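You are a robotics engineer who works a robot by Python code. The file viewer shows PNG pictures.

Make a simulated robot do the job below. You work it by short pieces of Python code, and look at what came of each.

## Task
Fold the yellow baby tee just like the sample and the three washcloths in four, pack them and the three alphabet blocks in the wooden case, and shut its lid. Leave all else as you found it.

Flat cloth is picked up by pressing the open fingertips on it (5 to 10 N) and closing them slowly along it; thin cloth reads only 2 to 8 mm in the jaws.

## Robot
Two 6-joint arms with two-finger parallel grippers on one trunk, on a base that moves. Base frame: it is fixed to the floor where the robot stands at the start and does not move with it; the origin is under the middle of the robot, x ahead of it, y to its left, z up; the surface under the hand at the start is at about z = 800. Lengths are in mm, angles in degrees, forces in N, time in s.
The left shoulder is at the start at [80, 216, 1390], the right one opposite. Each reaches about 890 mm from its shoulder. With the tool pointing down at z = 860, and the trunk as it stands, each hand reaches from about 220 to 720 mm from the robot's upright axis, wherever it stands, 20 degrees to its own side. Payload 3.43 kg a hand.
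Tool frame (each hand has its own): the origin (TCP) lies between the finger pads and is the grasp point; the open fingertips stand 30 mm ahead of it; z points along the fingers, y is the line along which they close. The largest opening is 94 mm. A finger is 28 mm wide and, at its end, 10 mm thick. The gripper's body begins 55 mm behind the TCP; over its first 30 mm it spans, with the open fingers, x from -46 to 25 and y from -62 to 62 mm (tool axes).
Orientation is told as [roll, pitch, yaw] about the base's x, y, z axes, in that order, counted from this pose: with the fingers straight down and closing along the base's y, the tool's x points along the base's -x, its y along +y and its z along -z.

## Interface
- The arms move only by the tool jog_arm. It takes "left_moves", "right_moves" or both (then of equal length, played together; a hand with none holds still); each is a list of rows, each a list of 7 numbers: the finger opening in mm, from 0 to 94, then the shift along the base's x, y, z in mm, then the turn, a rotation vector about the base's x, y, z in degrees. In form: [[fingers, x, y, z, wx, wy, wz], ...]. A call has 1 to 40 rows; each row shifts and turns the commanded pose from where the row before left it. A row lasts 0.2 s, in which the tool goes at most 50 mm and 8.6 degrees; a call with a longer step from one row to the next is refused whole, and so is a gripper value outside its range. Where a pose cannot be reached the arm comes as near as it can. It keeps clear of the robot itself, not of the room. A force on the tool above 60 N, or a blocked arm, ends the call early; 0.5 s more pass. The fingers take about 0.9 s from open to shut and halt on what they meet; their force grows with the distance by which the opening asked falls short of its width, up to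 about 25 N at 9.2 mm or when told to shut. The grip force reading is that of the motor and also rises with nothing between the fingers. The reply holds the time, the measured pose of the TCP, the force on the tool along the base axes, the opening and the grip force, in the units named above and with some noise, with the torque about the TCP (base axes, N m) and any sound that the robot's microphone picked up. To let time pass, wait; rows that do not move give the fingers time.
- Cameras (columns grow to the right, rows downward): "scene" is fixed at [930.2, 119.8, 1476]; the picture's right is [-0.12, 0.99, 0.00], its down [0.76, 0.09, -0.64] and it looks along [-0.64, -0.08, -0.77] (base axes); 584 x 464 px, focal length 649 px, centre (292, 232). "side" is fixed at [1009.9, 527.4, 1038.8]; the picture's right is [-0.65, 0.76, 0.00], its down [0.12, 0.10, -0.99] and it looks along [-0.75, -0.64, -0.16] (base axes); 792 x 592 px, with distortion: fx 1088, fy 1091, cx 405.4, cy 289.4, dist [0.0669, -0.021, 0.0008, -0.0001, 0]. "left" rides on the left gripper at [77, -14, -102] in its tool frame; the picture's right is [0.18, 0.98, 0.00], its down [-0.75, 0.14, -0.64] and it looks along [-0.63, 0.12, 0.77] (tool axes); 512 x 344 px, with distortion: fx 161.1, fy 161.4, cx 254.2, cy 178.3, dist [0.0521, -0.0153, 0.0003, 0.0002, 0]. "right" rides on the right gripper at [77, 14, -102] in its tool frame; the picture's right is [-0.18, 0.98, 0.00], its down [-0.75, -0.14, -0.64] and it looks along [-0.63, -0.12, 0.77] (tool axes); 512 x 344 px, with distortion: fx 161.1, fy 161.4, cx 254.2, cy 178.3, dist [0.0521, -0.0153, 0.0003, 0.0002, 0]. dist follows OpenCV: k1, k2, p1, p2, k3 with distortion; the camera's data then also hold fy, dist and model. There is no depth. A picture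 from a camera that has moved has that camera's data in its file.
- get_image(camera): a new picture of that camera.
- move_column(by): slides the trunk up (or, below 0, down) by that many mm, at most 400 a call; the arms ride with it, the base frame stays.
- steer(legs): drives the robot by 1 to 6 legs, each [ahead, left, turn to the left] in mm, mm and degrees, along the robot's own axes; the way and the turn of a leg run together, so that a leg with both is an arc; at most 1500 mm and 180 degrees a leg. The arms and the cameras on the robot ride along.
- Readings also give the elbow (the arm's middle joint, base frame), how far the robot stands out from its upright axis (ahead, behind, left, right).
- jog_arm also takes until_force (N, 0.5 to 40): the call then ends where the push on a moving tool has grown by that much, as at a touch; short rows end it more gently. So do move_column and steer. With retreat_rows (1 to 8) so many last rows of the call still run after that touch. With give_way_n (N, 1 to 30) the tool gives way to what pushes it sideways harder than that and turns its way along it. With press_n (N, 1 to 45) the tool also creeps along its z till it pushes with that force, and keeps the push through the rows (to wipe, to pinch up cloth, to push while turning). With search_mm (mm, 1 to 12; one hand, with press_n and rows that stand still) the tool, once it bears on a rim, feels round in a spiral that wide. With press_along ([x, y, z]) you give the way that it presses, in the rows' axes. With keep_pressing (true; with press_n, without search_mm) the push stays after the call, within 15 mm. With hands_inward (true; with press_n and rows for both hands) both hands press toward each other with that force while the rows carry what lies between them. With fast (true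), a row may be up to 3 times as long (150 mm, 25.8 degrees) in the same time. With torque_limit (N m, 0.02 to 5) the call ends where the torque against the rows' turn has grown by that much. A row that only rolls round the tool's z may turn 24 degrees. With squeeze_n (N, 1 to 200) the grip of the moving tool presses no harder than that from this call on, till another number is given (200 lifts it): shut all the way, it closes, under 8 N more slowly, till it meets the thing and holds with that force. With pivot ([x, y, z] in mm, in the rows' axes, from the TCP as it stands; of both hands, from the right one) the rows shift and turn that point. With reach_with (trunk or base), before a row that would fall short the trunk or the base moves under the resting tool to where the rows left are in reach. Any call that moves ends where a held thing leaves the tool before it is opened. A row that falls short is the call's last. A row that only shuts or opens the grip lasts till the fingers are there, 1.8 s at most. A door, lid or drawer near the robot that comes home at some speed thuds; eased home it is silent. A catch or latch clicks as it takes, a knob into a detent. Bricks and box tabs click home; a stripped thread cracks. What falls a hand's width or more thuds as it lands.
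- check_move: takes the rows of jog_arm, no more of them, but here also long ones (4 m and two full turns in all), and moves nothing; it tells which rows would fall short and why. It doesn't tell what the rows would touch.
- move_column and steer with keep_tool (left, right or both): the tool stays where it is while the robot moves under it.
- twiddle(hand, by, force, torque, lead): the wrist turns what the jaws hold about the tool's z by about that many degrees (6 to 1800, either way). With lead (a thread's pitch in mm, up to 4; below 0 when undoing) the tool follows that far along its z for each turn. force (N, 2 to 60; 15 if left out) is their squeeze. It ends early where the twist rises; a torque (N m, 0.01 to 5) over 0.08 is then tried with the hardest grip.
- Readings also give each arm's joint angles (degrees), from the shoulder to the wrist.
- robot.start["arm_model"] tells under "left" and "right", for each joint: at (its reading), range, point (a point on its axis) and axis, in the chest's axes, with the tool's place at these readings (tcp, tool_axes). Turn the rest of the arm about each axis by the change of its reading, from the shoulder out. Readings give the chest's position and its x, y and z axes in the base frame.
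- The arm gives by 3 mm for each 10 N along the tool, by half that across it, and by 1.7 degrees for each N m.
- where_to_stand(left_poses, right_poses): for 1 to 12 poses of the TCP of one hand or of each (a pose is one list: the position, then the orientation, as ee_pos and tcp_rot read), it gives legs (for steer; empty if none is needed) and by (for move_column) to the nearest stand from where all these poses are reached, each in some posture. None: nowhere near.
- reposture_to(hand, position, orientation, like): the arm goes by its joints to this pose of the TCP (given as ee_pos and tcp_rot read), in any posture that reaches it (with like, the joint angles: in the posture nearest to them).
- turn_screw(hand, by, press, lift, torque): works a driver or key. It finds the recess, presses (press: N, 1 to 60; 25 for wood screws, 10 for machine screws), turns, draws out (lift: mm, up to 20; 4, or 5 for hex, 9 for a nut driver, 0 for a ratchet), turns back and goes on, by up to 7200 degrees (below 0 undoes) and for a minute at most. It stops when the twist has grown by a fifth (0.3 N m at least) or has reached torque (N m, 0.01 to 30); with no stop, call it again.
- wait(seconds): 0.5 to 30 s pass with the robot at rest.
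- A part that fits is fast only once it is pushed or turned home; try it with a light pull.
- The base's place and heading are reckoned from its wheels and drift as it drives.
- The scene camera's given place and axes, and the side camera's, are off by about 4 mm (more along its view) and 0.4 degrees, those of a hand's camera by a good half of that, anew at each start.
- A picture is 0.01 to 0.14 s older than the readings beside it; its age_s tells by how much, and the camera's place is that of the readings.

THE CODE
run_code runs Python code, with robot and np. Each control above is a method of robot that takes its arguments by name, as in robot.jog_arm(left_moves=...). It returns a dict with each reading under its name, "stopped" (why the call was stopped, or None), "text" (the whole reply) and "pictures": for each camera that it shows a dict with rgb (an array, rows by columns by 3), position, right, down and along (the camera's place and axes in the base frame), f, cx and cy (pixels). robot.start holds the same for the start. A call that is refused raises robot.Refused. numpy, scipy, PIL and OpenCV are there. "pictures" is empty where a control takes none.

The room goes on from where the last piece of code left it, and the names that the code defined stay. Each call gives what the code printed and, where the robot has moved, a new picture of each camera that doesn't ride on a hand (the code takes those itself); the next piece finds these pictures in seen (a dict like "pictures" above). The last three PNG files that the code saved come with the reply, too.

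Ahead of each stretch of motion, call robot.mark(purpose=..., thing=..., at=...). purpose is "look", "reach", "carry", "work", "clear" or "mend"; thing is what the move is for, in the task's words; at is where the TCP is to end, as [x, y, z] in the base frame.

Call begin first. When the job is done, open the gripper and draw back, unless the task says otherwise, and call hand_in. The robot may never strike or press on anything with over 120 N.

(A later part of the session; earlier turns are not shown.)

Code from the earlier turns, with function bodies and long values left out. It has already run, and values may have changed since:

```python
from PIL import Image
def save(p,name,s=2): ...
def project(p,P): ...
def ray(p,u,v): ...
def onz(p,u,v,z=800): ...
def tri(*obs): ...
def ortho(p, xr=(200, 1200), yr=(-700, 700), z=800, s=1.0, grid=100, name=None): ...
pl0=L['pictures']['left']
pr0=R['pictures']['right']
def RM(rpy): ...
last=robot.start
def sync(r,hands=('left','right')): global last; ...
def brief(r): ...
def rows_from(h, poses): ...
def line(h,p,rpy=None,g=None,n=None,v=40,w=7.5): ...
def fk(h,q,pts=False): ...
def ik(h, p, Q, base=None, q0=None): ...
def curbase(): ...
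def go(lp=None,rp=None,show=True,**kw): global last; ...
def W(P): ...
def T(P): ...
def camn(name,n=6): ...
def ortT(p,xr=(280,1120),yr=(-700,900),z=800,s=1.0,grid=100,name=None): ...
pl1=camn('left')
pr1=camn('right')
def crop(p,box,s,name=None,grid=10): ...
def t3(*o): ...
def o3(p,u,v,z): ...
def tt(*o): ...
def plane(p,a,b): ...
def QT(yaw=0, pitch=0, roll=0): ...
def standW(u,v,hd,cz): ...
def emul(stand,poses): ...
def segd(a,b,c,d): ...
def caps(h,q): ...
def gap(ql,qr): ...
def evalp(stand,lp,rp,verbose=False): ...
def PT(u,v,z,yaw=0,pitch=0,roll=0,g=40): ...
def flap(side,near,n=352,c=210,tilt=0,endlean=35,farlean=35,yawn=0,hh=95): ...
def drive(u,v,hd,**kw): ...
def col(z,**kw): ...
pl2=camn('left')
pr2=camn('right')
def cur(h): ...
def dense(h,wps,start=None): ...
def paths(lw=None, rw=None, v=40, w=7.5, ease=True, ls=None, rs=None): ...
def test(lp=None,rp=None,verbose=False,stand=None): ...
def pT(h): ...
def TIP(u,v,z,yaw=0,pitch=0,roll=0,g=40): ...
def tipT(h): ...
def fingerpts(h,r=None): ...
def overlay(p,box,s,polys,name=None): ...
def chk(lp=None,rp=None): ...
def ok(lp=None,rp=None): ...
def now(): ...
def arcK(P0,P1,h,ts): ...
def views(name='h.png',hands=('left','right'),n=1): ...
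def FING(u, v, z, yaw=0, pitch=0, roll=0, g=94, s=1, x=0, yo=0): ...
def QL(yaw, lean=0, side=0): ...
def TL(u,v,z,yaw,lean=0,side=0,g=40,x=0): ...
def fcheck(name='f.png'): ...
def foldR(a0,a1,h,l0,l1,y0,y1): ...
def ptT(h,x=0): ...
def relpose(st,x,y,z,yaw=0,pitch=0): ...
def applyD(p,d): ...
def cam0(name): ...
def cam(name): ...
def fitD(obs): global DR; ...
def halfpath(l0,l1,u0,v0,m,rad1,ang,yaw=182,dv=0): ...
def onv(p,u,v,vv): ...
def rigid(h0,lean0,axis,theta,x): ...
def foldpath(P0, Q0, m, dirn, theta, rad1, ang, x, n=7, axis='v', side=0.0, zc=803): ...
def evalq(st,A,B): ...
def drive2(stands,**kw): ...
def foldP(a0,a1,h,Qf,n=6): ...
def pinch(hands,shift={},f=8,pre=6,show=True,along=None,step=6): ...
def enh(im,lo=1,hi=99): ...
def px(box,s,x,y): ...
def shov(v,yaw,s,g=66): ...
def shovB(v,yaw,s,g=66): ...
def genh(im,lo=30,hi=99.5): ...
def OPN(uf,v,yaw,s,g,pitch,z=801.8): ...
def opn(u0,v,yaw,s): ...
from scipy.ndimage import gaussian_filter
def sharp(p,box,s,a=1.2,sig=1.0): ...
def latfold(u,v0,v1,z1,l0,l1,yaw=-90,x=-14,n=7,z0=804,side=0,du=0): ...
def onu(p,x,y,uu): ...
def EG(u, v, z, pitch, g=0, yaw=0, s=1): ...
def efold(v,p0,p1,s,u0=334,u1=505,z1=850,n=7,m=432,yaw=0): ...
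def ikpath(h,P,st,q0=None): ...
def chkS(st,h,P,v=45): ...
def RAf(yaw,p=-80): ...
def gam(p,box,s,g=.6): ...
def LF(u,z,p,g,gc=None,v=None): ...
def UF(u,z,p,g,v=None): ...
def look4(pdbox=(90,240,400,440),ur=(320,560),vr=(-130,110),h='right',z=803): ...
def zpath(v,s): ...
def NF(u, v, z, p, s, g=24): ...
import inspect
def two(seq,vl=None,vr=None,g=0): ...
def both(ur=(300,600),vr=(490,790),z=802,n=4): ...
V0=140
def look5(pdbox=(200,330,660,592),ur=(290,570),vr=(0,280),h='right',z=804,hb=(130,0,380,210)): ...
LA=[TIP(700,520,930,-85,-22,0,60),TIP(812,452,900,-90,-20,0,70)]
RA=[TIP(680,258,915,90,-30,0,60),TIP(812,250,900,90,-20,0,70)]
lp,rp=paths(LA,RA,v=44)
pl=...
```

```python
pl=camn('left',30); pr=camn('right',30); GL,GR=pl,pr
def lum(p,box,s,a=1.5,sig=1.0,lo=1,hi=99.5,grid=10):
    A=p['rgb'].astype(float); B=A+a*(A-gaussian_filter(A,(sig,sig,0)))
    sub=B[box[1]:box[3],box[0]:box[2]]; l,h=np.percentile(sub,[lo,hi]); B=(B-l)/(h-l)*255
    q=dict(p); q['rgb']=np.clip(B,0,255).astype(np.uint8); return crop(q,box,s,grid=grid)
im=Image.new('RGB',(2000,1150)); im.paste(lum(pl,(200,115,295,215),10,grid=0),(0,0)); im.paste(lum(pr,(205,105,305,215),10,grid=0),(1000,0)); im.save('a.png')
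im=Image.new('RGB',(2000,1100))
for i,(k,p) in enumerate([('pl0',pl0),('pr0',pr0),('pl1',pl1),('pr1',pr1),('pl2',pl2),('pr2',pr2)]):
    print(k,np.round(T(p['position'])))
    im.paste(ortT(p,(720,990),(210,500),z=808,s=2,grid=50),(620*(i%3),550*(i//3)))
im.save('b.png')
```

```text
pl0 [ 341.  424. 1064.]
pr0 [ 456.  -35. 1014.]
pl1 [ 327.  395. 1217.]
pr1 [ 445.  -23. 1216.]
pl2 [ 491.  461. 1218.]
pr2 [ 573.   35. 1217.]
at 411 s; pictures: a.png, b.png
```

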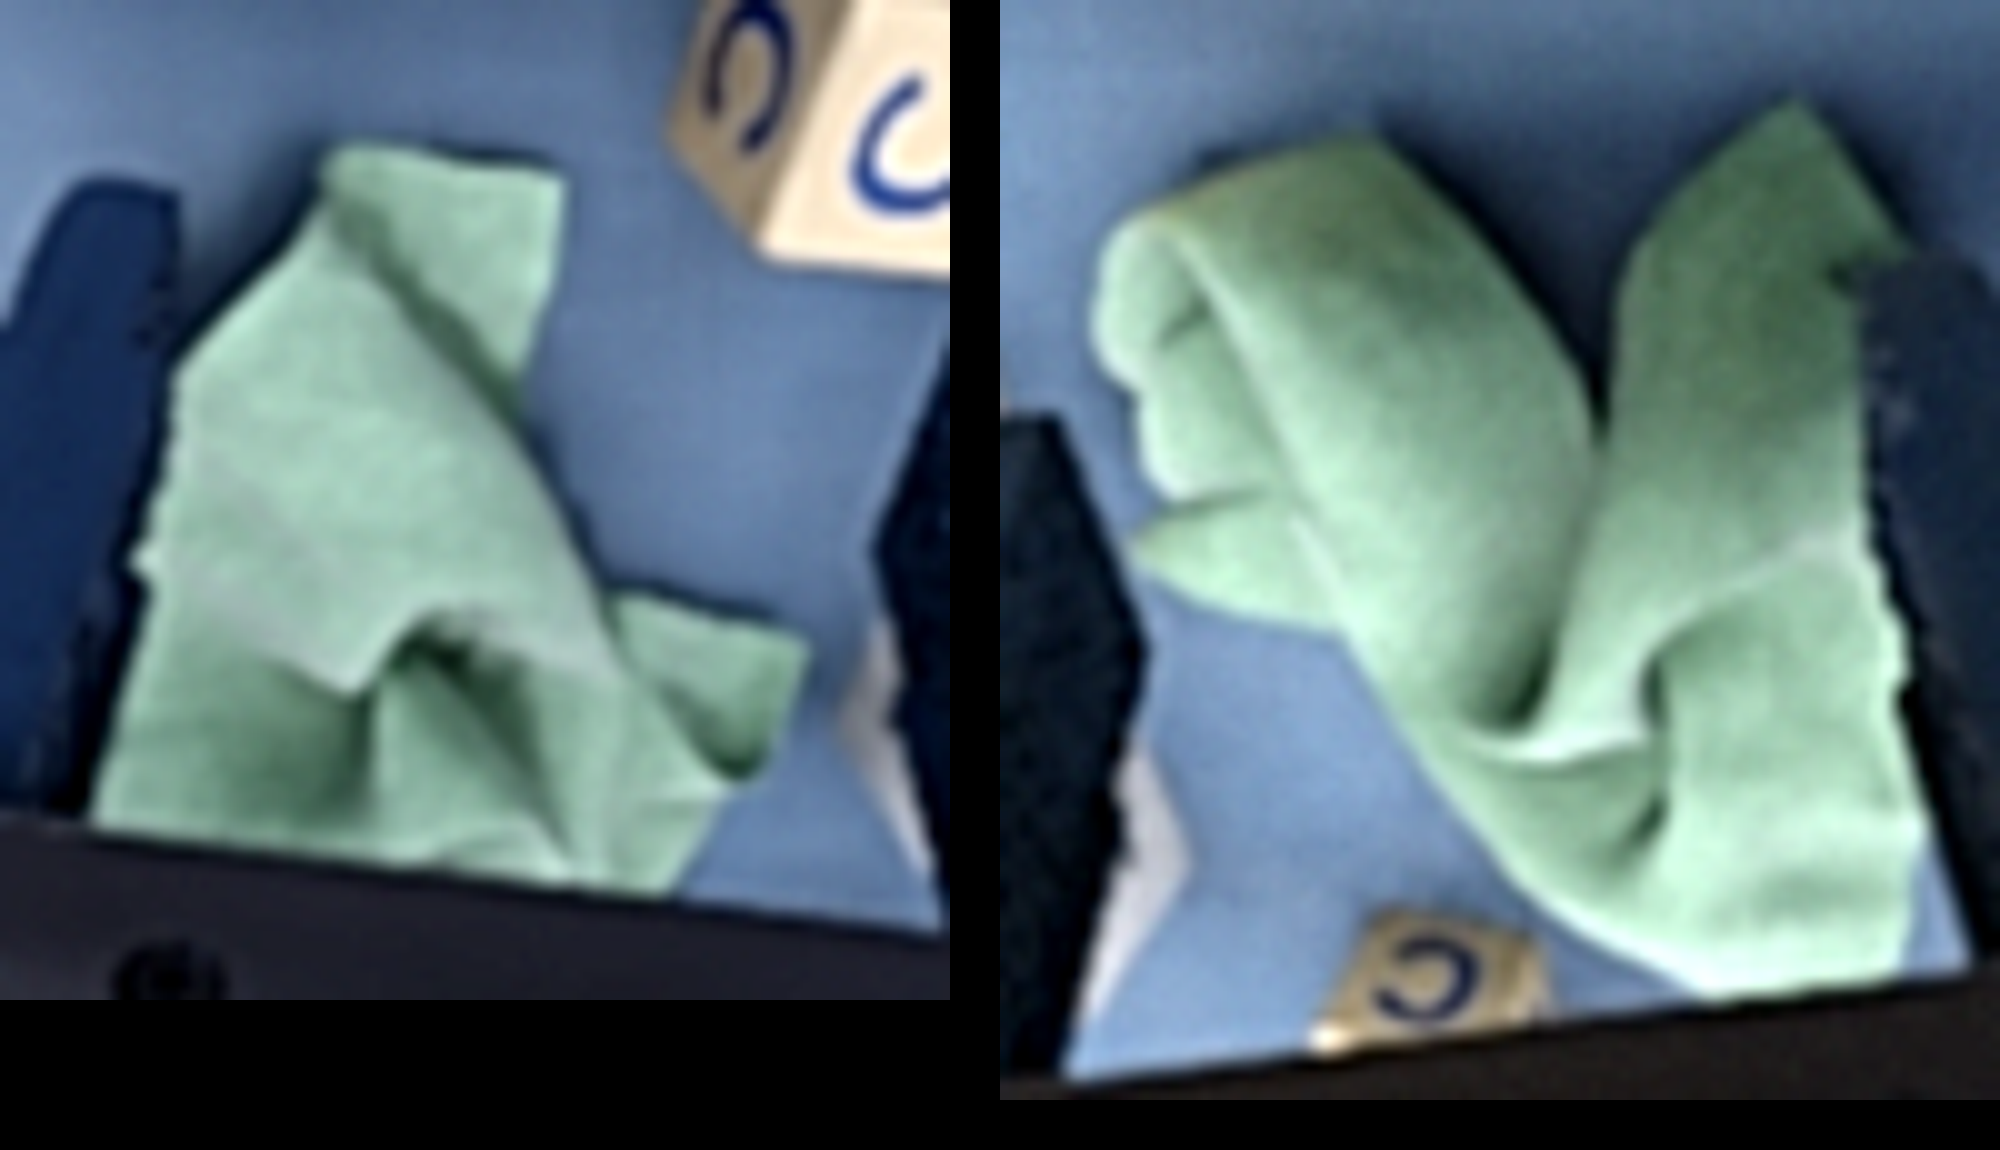

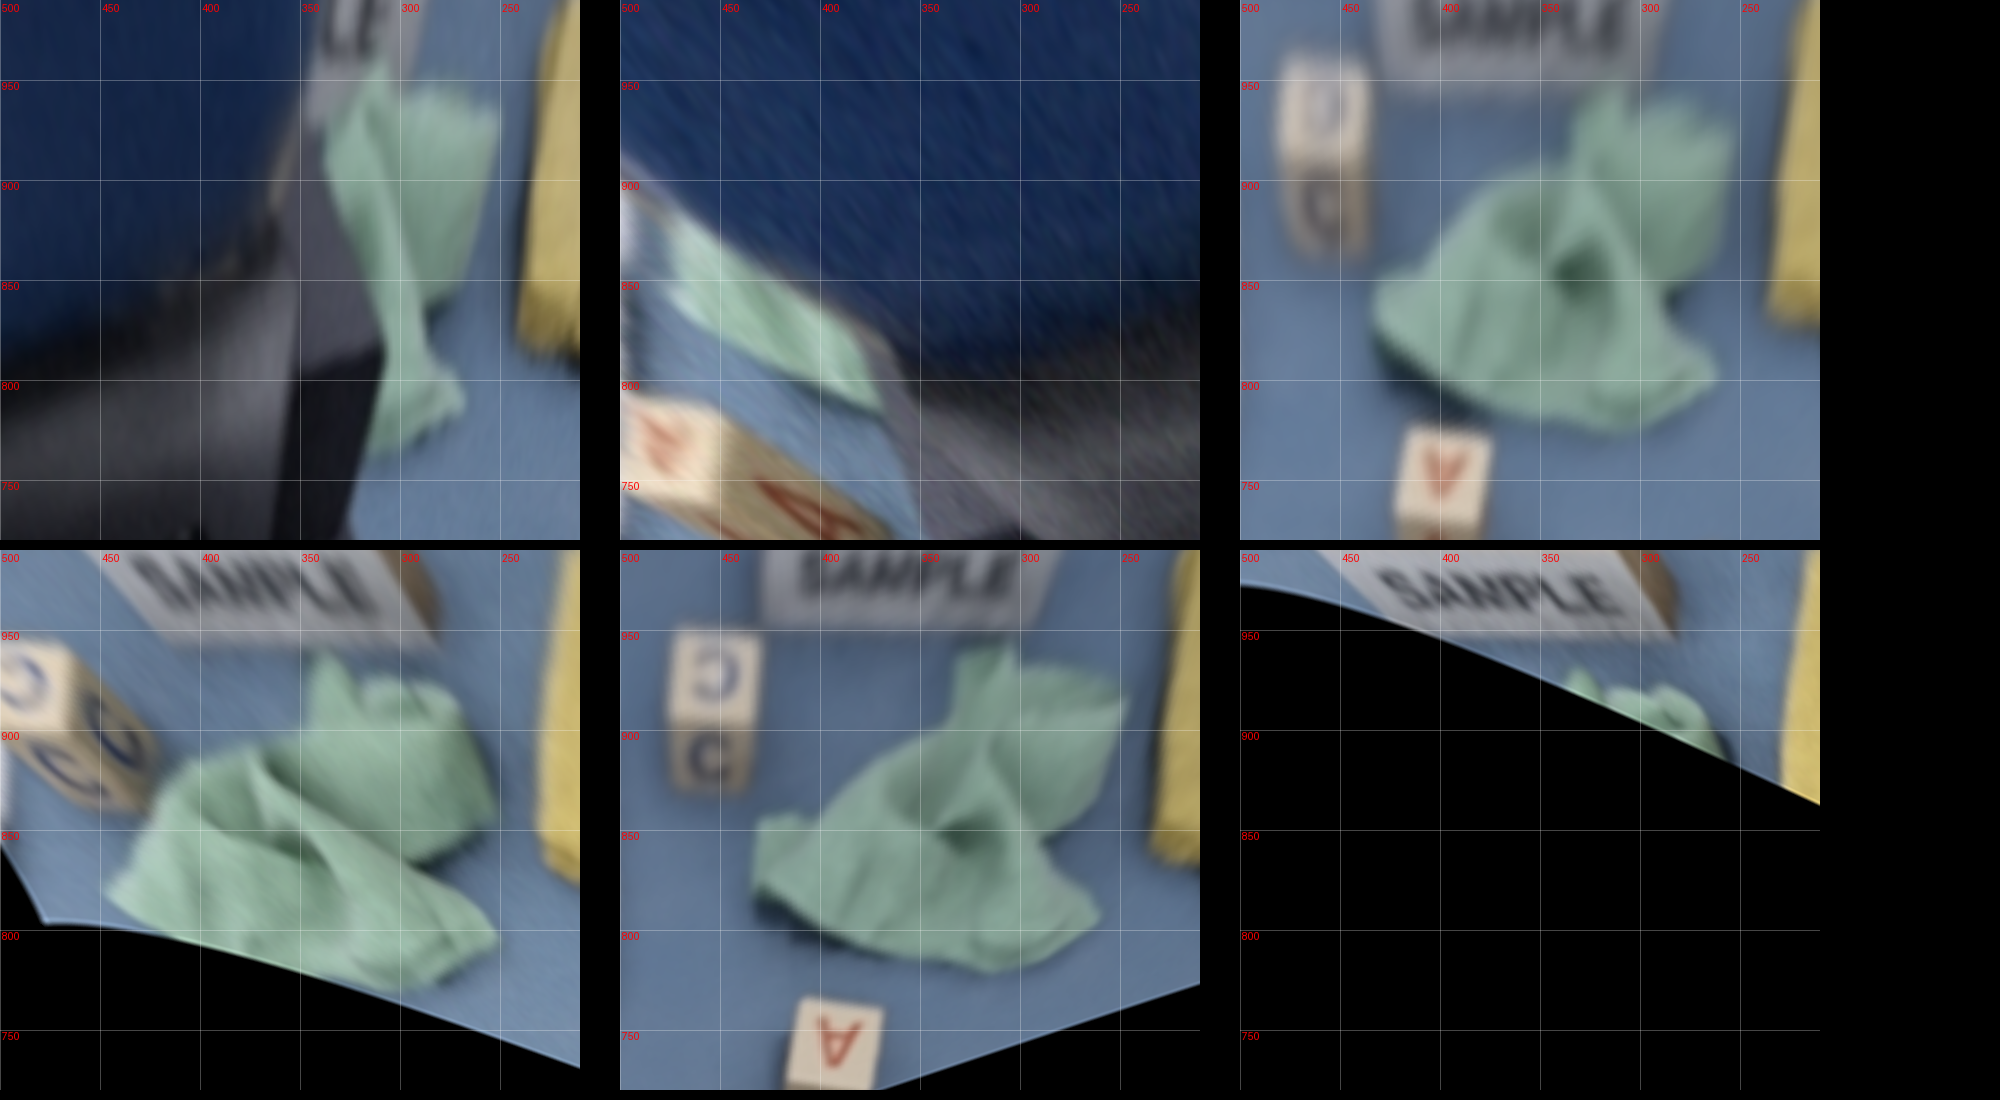

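```python
print(robot.start['arm_model']['right'])
for cz in(1250,1200,1160):
  st=standW(119,366,0.7,cz)
  for yl,yr in[(-180,180),(-170,170)]:
    print(cz,yl,ikpath('left',[TIP(812,452,900,-90,-20),TIP(830,430,870,-135,-10),TIP(840,420,850,yl,0),TIP(840,420,802,yl,0)],st)[0],ikpath('left',[TIP(812,452,900,-90,-20),TIP(830,430,870,-135,-10),TIP(840,420,802,yl,0)],st)[1][-1],
      ikpath('right',[TIP(812,250,900,90,-20),TIP(806,265,870,135,-10),TIP(804,272,802,yr,0)],st))
print(tt((GL,256.3,132.2),(pl2,*project(pl2,W(np.array([[855,432,808.]])))[0])))
print(tt((GR,284.3,114),(pl2,*project(pl2,W(np.array([[805,260,808.]])))[0])))
```

```text
{'at': [-2.22, 10.98, 0.0, 99.35, 0.0, -110.37, 2.16], 'range': [[-107.0, 107.0], [-66.0, 124.0], [0.0, 0.0], [2.0, 147.0], [-164.0, 164.0], [-115.0, 115.0], [-172.0, 172.0]], 'point': [[79.6, -215.7, 102.1], [79.7, -215.7, 0.2], [100.4, -214.9, -106.5], [185.0, -211.6, -348.5], [293.1, -207.4, -347.9], [495.4, -199.6, -272.8], [495.4, -199.6, -342.8]], 'axis': [[0.0002, 0.0, -1.0], [0.0387, -0.9993, 0.0], [0.0, 0.0, 0.0], [0.0387, -0.9993, 0.0], [0.9369, 0.0363, 0.3476], [0.0387, -0.9993, -0.0001], [-0.0005, 0.0001, -1.0]], 'slides': [False, False, False, False, False, False, False], 'tcp': [495.3, -199.6, -477.8], 'tool_axes': [[-1.0, -0.001, 0.0005], [-0.001, 1.0, 0.0001], [-0.0005, 0.0001, -1.0]]}
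1250 -180 [0, 0, 0, 11] [-15, 66, 12, 0, -77, -166] ([0, 0, 0], [[-10, 37, 84, -4, -102, -81], [-11, 42, 72, -2, -104, -124], [-11, 48, 49, 0, -97, -169]])
1250 -170 [0, 0, 0, 11] [-15, 66, 12, 0, -77, -156] ([0, 0, 0], [[-10, 37, 84, -4, -102, -81], [-11, 42, 72, -2, -104, -124], [-11, 48, 49, 0, -97, -159]])
1200 -180 [0, 0, 0, 0] [-15, 69, 15, 0, -84, -166] ([0, 0, 0], [[-10, 41, 87, -4, -109, -81], [-11, 45, 76, -2, -111, -125], [-11, 49, 56, 0, -105, -169]])
1200 -170 [0, 0, 0, 0] [-15, 69, 15, 0, -84, -156] ([0, 0, 0], [[-10, 41, 87, -4, -109, -81], [-11, 45, 76, -2, -111, -125], [-11, 49, 56, 0, -105, -159]])
1160 -180 [0, 0, 0, 0] [-15, 65, 31, 0, -96, -166] ([0, 3, 0], [[-10, 45, 88, -4, -113, -82], [-11, 48, 77, -2, -115, -125], [-11, 51, 60, 0, -111, -169]])
1160 -170 [0, 0, 0, 0] [-15, 65, 31, 0, -96, -156] ([0, 3, 0], [[-10, 45, 88, -4, -113, -82], [-11, 48, 77, -2, -115, -125], [-11, 51, 60, 0, -111, -159]])
(array([849., 432., 817.]), [1.3, 1.3])
(array([806., 256., 801.]), [3.5, 3.5])
at 411 s; pictures: none, as the robot has not moved
```

```python
robot.mark(purpose='reach',thing='green washcloth',at=TIP(804,274,802,174,0,0,42)[0].tolist())
col(1205,keep_tool='both')
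LA=[TIP(822,452,890,-130,-12,0,60),TIP(832,446,872,-172,-4,0,52)]; RA=[TIP(808,262,880,132,-12,0,56),TIP(803,273,846,174,-2,0,44)]
lp,rp=paths(LA,RA,v=40,w=8.2)
def both2(ur=(740,960),vr=(230,480),z=804,n=10,bl=(160,30,360,220),br=(160,30,360,220)):
    pl=camn('left',n); pr=camn('right',n); s=790/max(ur[1]-ur[0],vr[1]-vr[0])
    im=Image.new('RGB',(1600,1560))
    for i,(p,b) in enumerate(((pl,bl),(pr,br))):
        im.paste(ortT(p,ur,vr,z=z,s=s,grid=20),(800*i,0)); im.paste(lum(p,b,4,a=1,grid=0),(800*i,800))
    im.save('a.png'); return pl,pr
if ok(lp,rp):
    go(lp,rp,show=False); pl,pr=both2()
```

```text
t 413.8 stopped None base [234.7, 305.6, -18.8] chest [234.4, 303.7, 1205.1]
  left [905.7, 158.4, 929.3] [20.1, -0.3, -109.2] F [2.3, -0.1, 0.4] w 71.1 gf 0.0 q [-14.1, 42.3, 0.0, 84.3, -4.7, -107.0, -78.2]
  right [838.9, -32.2, 930.0] [-20.0, -0.1, 70.5] F [0.3, 0.6, 1.2] w 68.7 gf 0.0 q [-10.2, 41.1, 0.0, 86.9, -3.8, -108.2, -81.1]
rows 12 ik err 0.0 gap 22 []
at 417 s; pictures: scene, side, a.png
```

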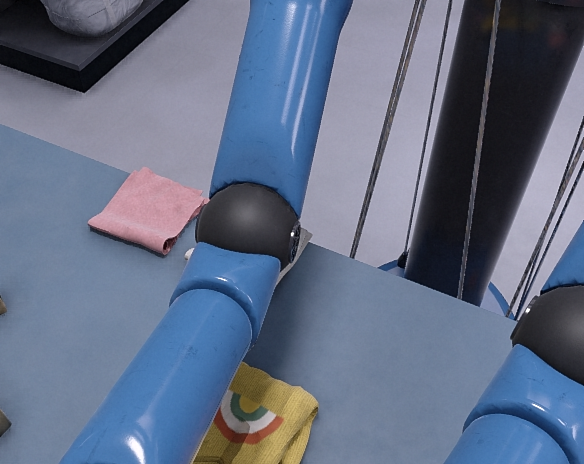

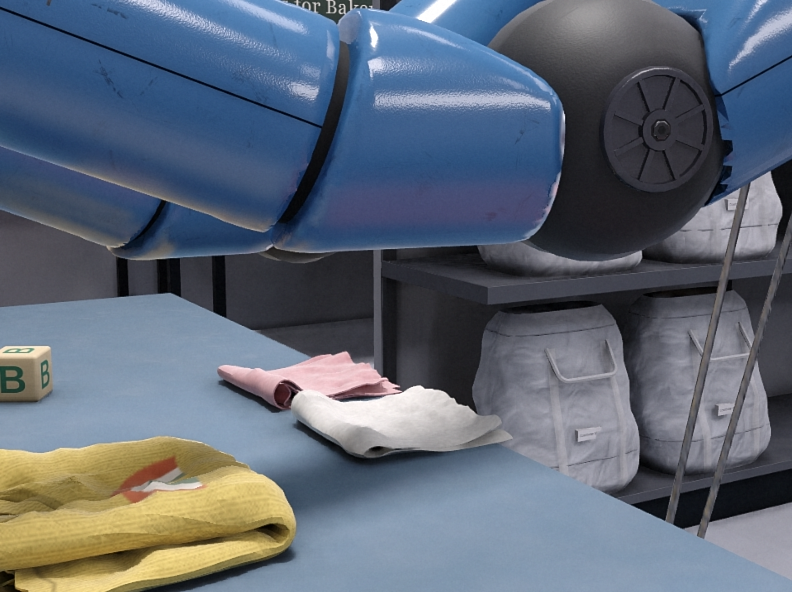

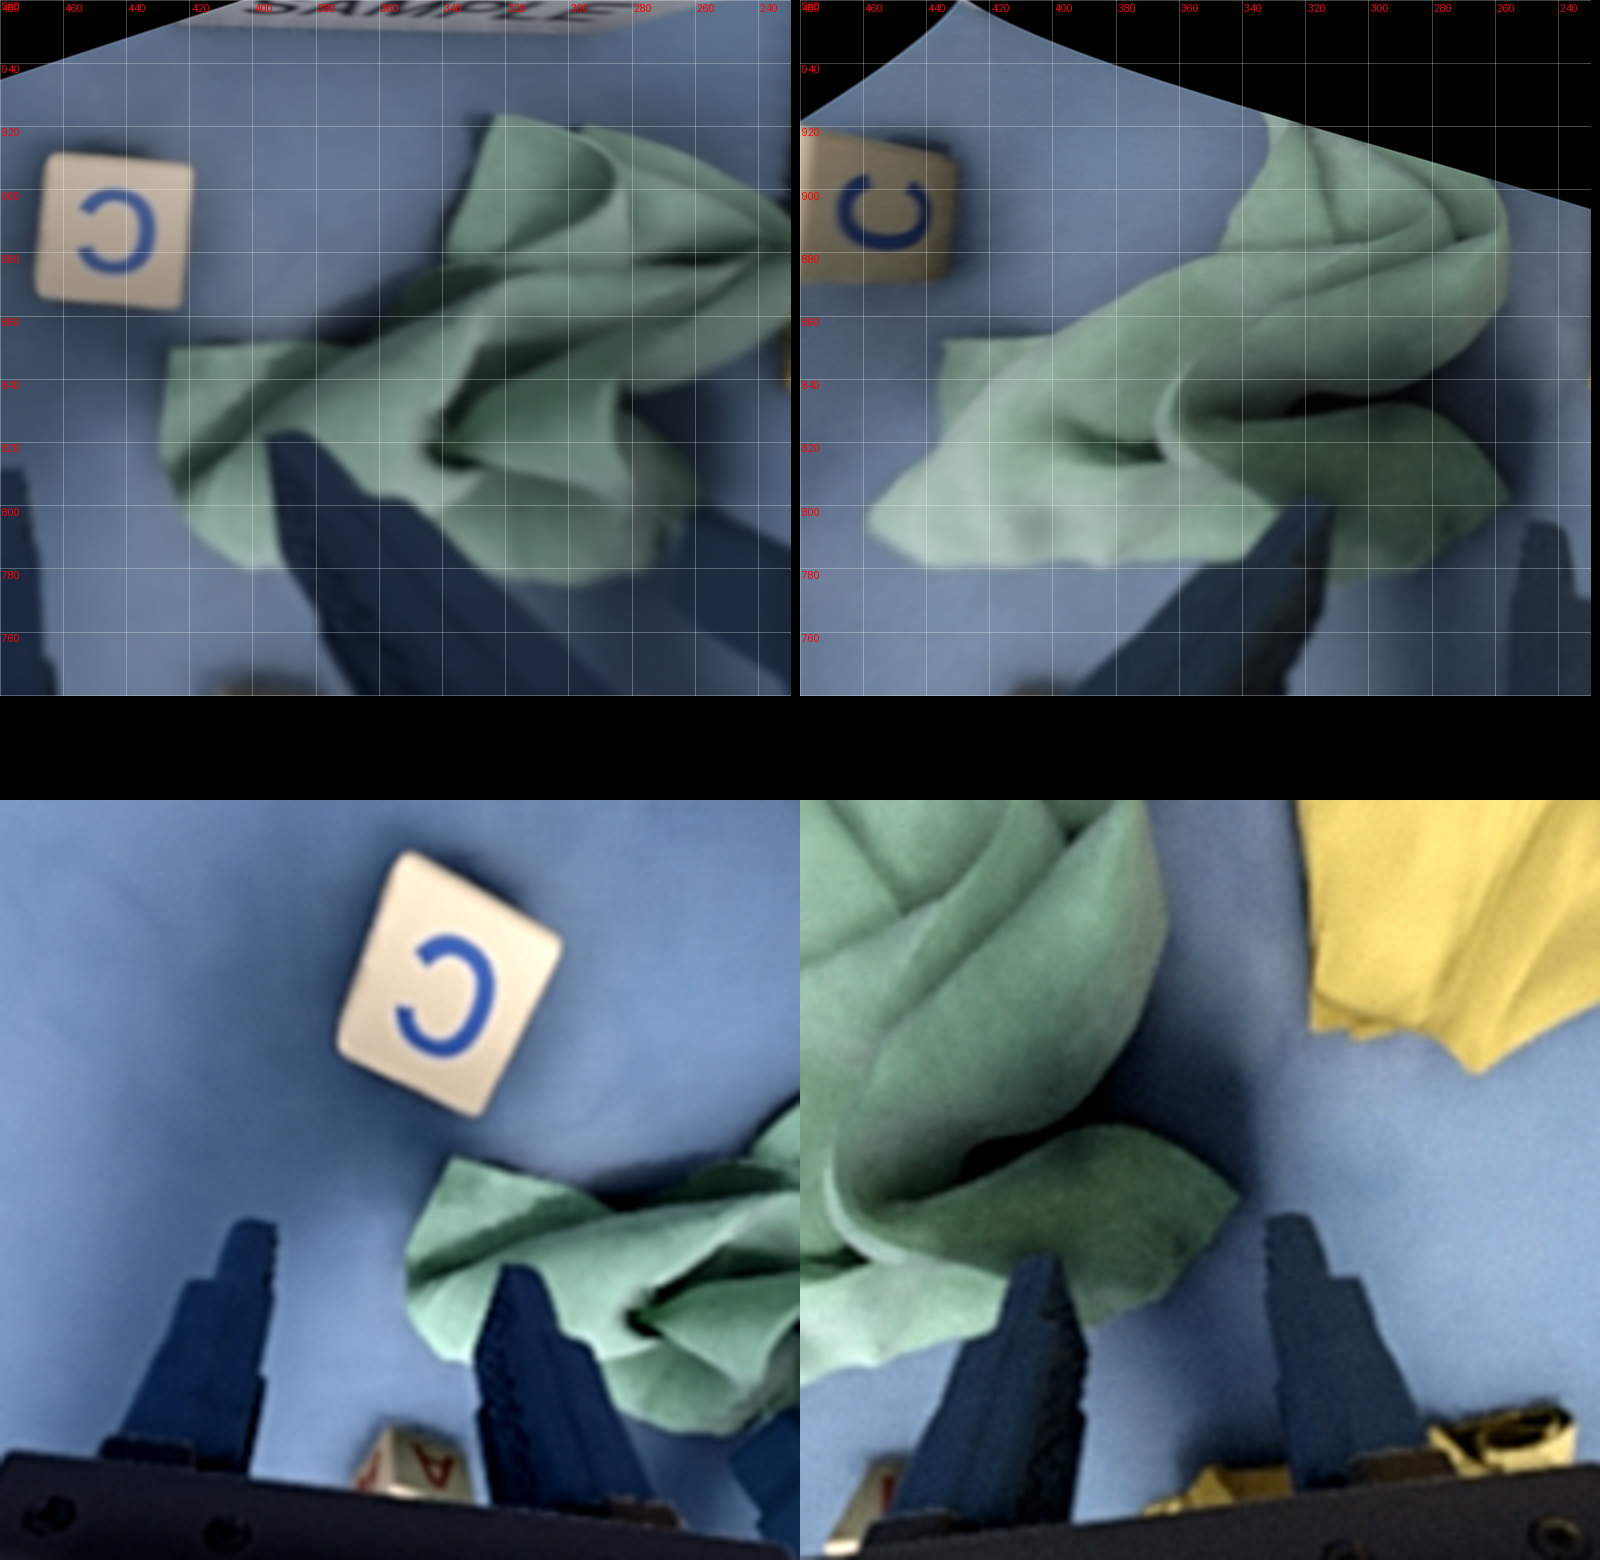

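```python
_,rp=paths(None,[TIP(803,281,806,176,0,0,44)],v=18)
if ok(None,rp):
    go(None,rp,show=False); r=pinch(['right'],f=8,pre=4); print(r['left_elbow'],r['right_elbow'])
    pl,pr=both2()
```

```text
rows 4 ik err 0.0 gap 23 []
touch 0 [('right', [803.0, 280.6, 801.3], [-1.1, -0.7, 7.8])]
t 428.1 stopped None base [234.8, 305.6, -18.8] chest [233.5, 304.1, 1205.2]
  left [930.7, 143.5, 902.0] [0.5, 4.1, 168.3] F [0.7, 0.2, 0.0] w 51.3 gf 0.1 q [-12.8, 56.0, 0.0, 53.8, -0.9, -105.8, -160.2]
  right [851.0, -3.1, 831.5] [-0.4, 0.4, 156.7] F [0.1, -0.6, 8.0] w 7.5 gf 5.2 q [-11.7, 49.0, 0.0, 54.9, 0.3, -103.5, -164.0]
[653.0, 312.0, 1033.0] [535.0, 36.0, 996.0]
at 428 s; pictures: scene, side, a.png
```

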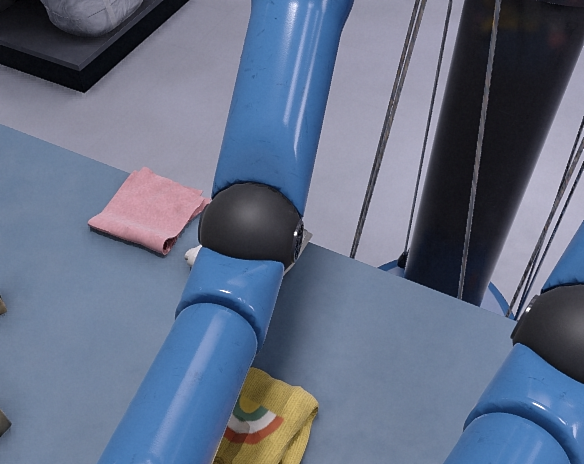

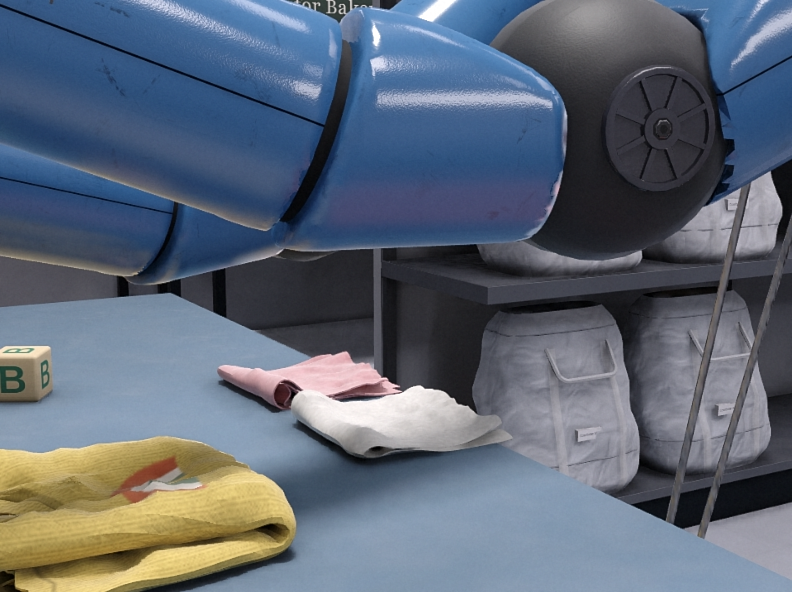

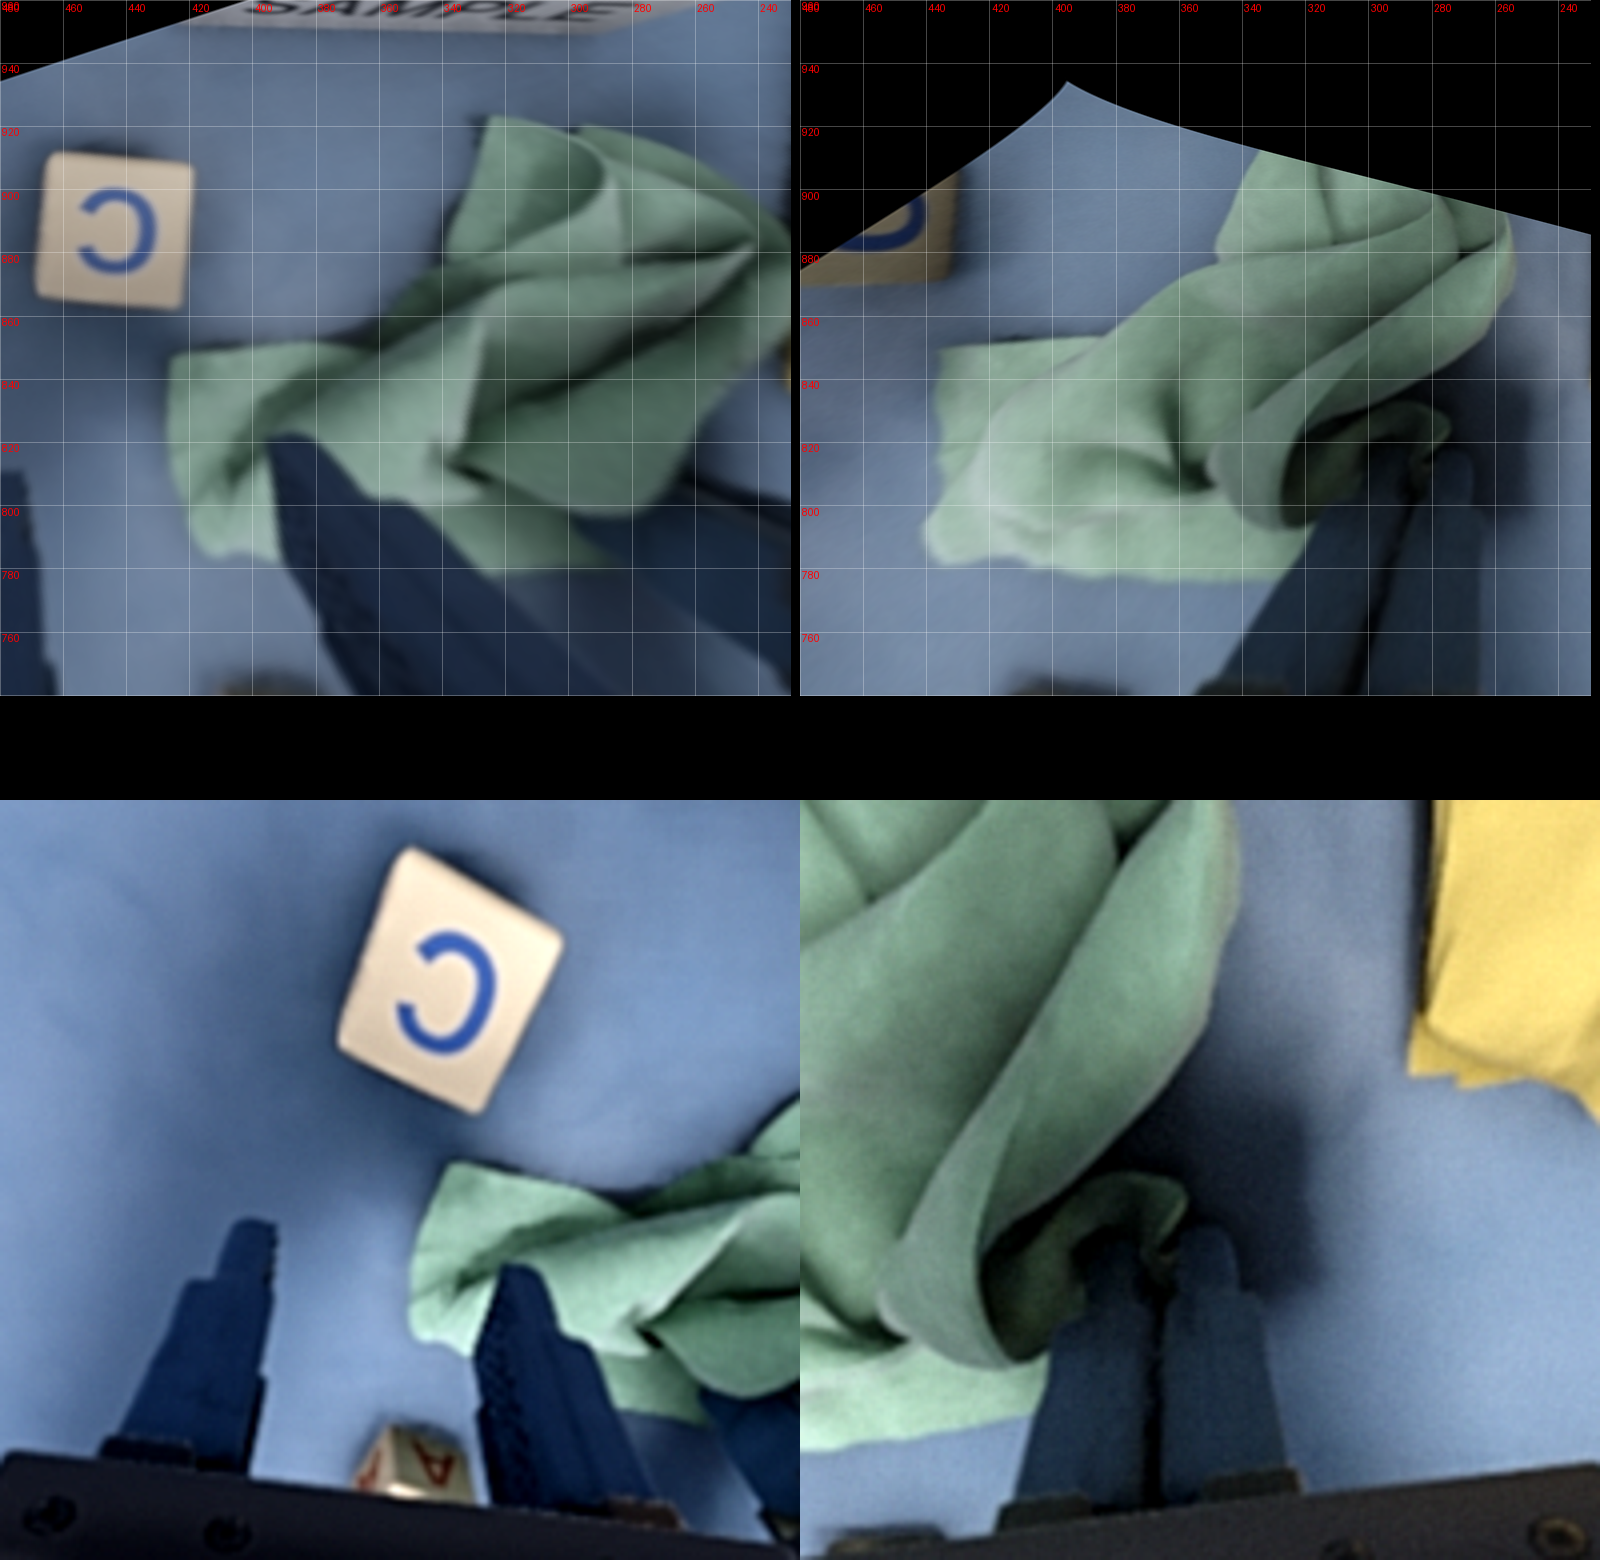

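```python
LA=[TIP(832,440,868,-173,-3,0,50),TIP(831,420,856,-174,-2,0,46)]; RA=[TIP(800,270,822,172,0,0,0),TIP(782,236,852,146,0,-8,0)]
lp,rp=paths(LA,RA,v=20,w=7)
if ok(lp,rp):
    robot.mark(purpose='work',thing='green washcloth',at=rp[-1][0].tolist())
    go(lp,rp); pl,pr=both2((720,950),(210,480))
```

```text
rows 7 ik err 5.1 gap 17 [(5, 0, 2), (6, 0, 5)]
right hand would fall short: row 7 (row 7: joint 5 at its end (1 is at the shoulder); short by 5.0 mm and 3.0 degrees; the last pose is in reach with the trunk moved by 50.0 mm; with reach_with the robot looks for a place from which the rows are in reach)
at 428 s; pictures: scene, side
```

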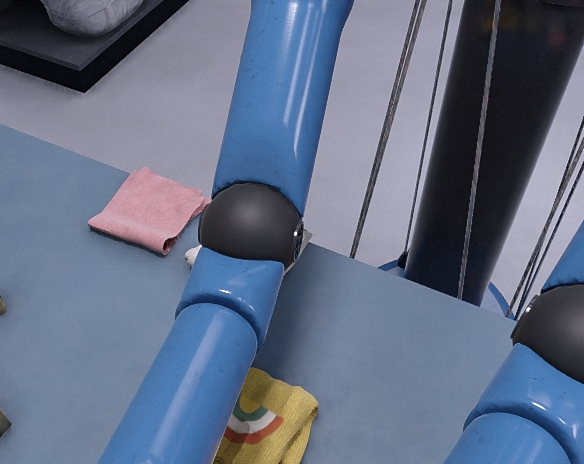

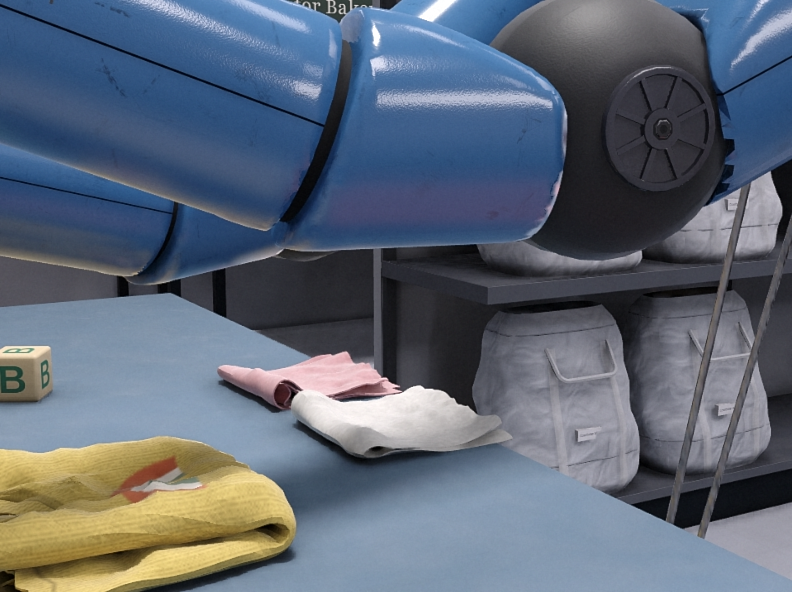

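```python
LA=[TIP(832,440,868,-173,-3,0,50),TIP(831,420,856,-174,-2,0,46)]; RA=[TIP(800,270,822,172,-3,3,0),TIP(782,238,850,146,-10,12,0)]
lp,rp=paths(LA,RA,v=20,w=7)
if ok(lp,rp):
    robot.mark(purpose='work',thing='green washcloth',at=rp[-1][0].tolist())
    go(lp,rp); pl,pr=both2((720,950),(210,480))
```

```text
rows 7 ik err 0.0 gap 33 []
t 430.1 stopped None base [234.8, 305.6, -18.8] chest [234.4, 303.8, 1205.2]
  left [922.9, 118.8, 885.3] [-0.1, 2.3, 166.3] F [1.4, 1.3, 1.6] w 45.3 gf 0.0 q [-15.1, 58.5, 0.0, 45.9, -0.9, -102.2, -159.8]
  right [808.6, -41.1, 873.8] [-15.0, 0.9, 125.3] F [0.3, -0.6, -0.6] w 2.4 gf 25.3 q [-3.7, 37.8, 0.0, 83.0, 11.7, -110.1, -135.6]
at 430 s; pictures: scene, side, a.png
```

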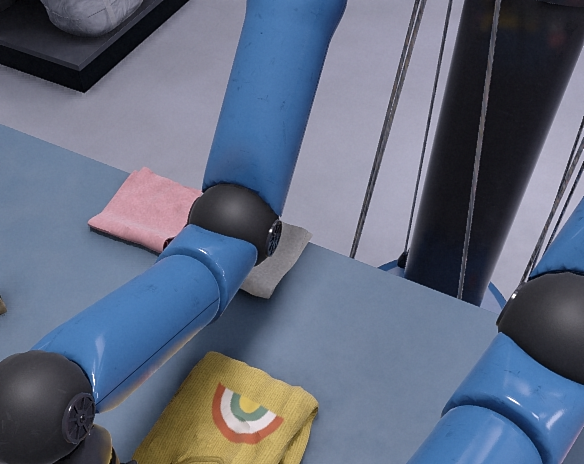

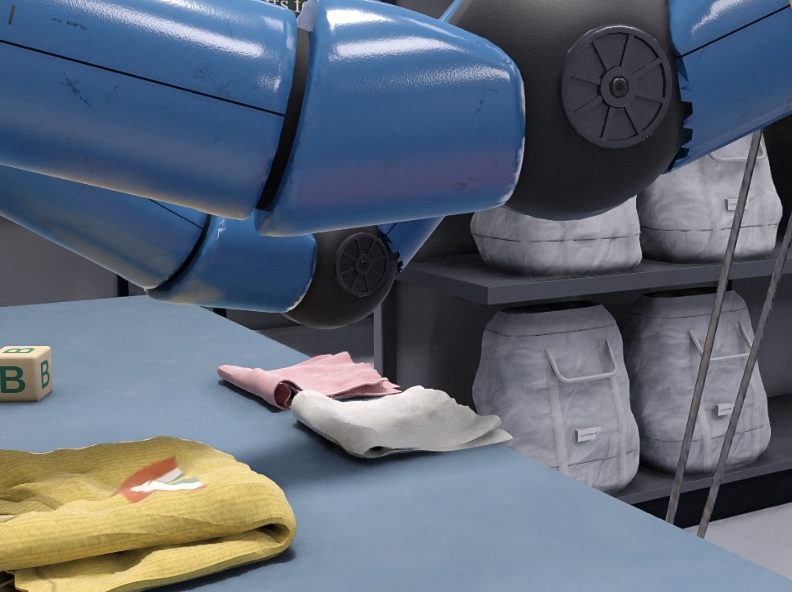

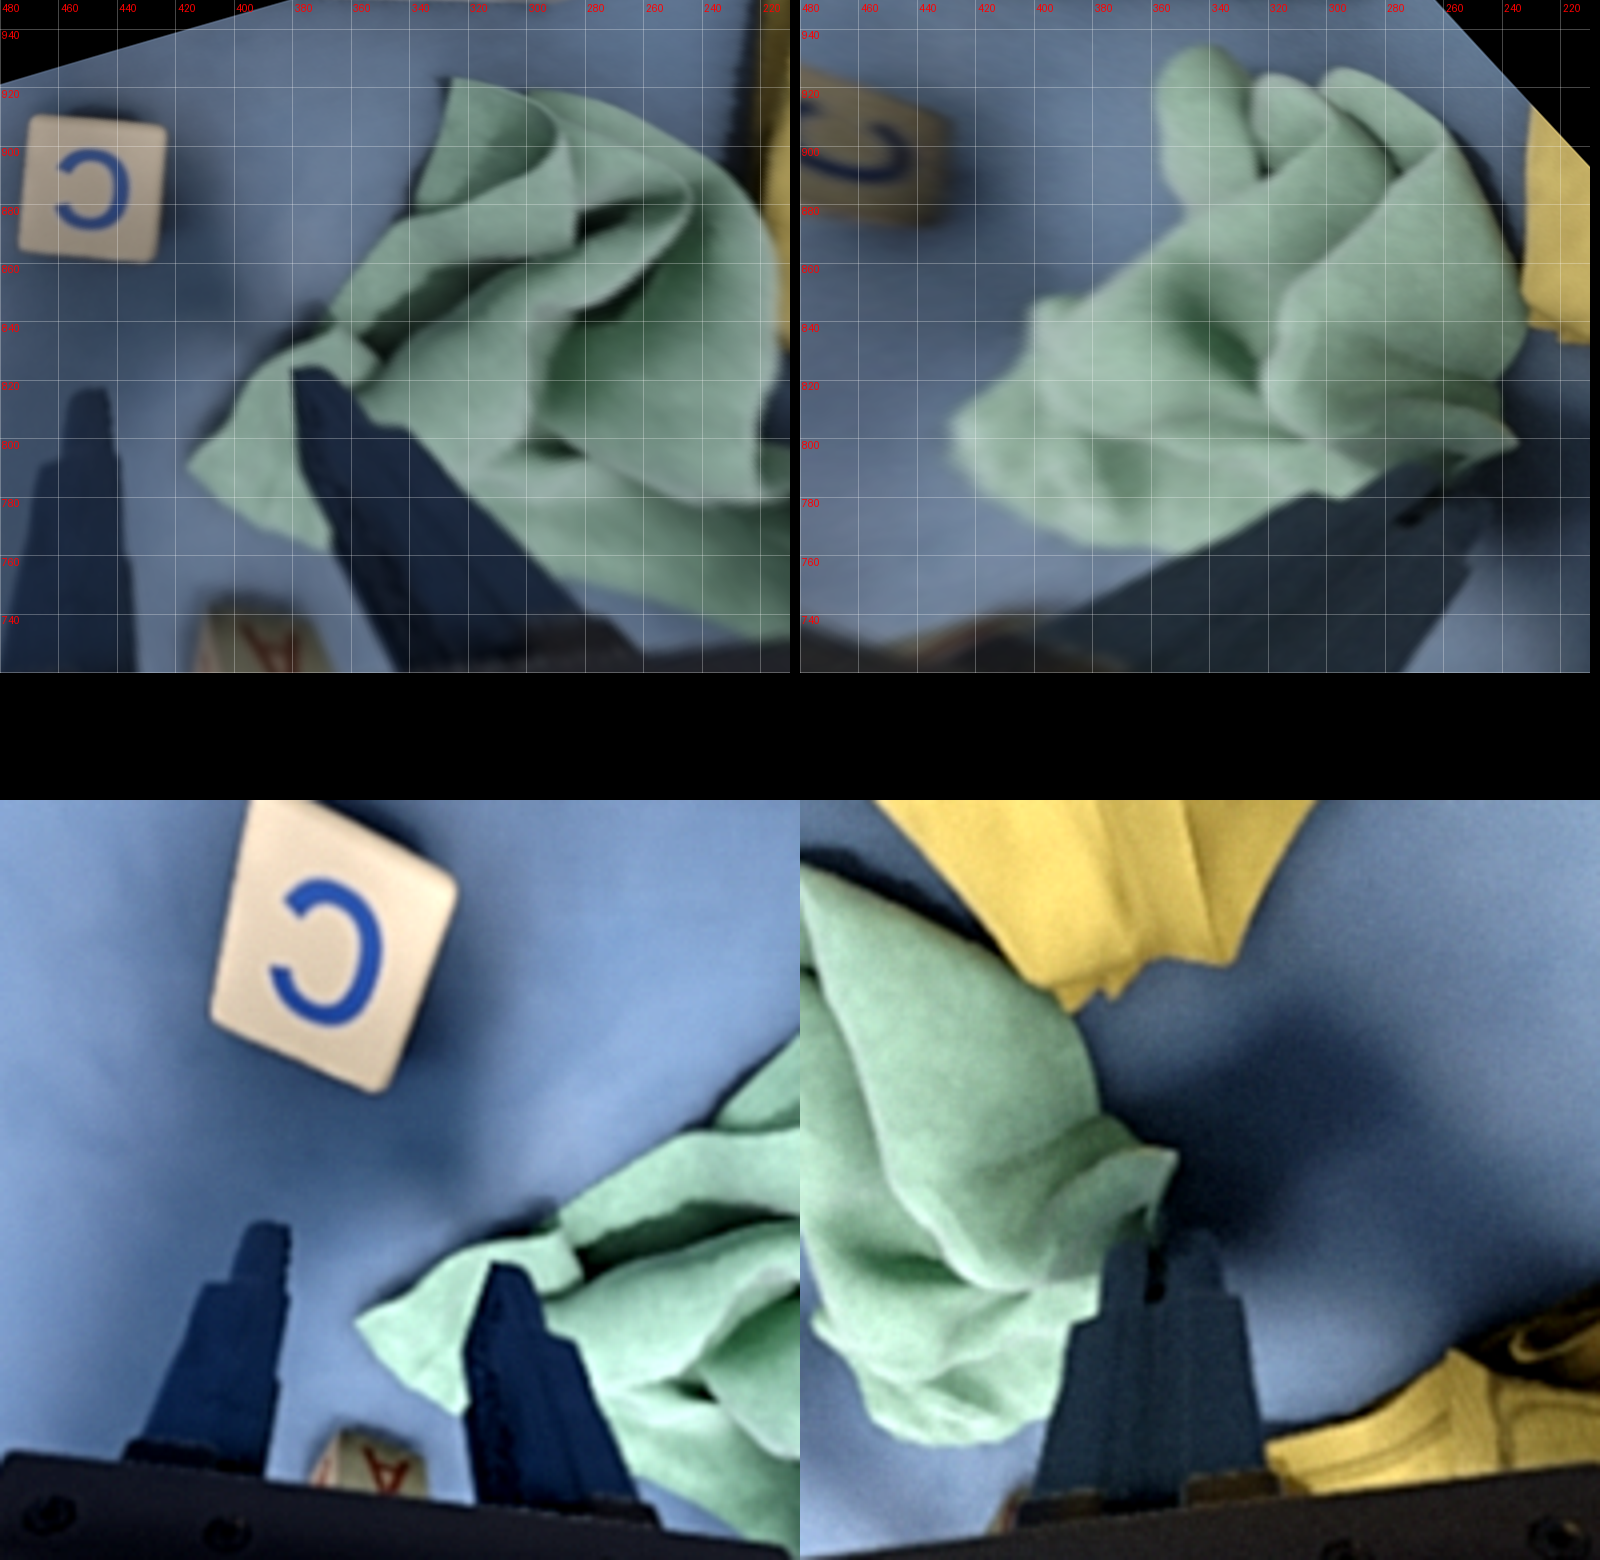

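```python
lp,_=paths([TIP(806,398,836,-176,0,0,44),TIP(796,391,806,-178,0,0,44)],None,v=20)
if ok(lp,None):
    robot.mark(purpose='reach',thing='green washcloth',at=lp[-1][0].tolist())
    go(lp,None,show=False); r=pinch(['left'],f=8,pre=4,step=8)
    pl,pr=both2((720,950),(210,480))
```

```text
rows 5 ik err 0.0 gap 31 []
touch 0 [('left', [796.7, 391.2, 801.9], [0.7, 1.2, 9.0])]
t 445.6 stopped None base [234.8, 305.6, -18.8] chest [233.7, 303.7, 1205.1]
  left [881.0, 101.6, 832.0] [0.2, 0.5, 162.2] F [0.7, -2.4, 7.5] w 3.3 gf 18.3 q [-18.2, 52.1, 0.0, 49.2, 0.0, -100.7, -160.7]
  right [808.3, -40.9, 873.8] [-15.1, 0.8, 125.3] F [-1.4, 0.5, -1.2] w 2.4 gf 25.1 q [-3.7, 37.8, 0.0, 83.0, 11.8, -110.0, -135.6]
at 446 s; pictures: scene, side, a.png
```

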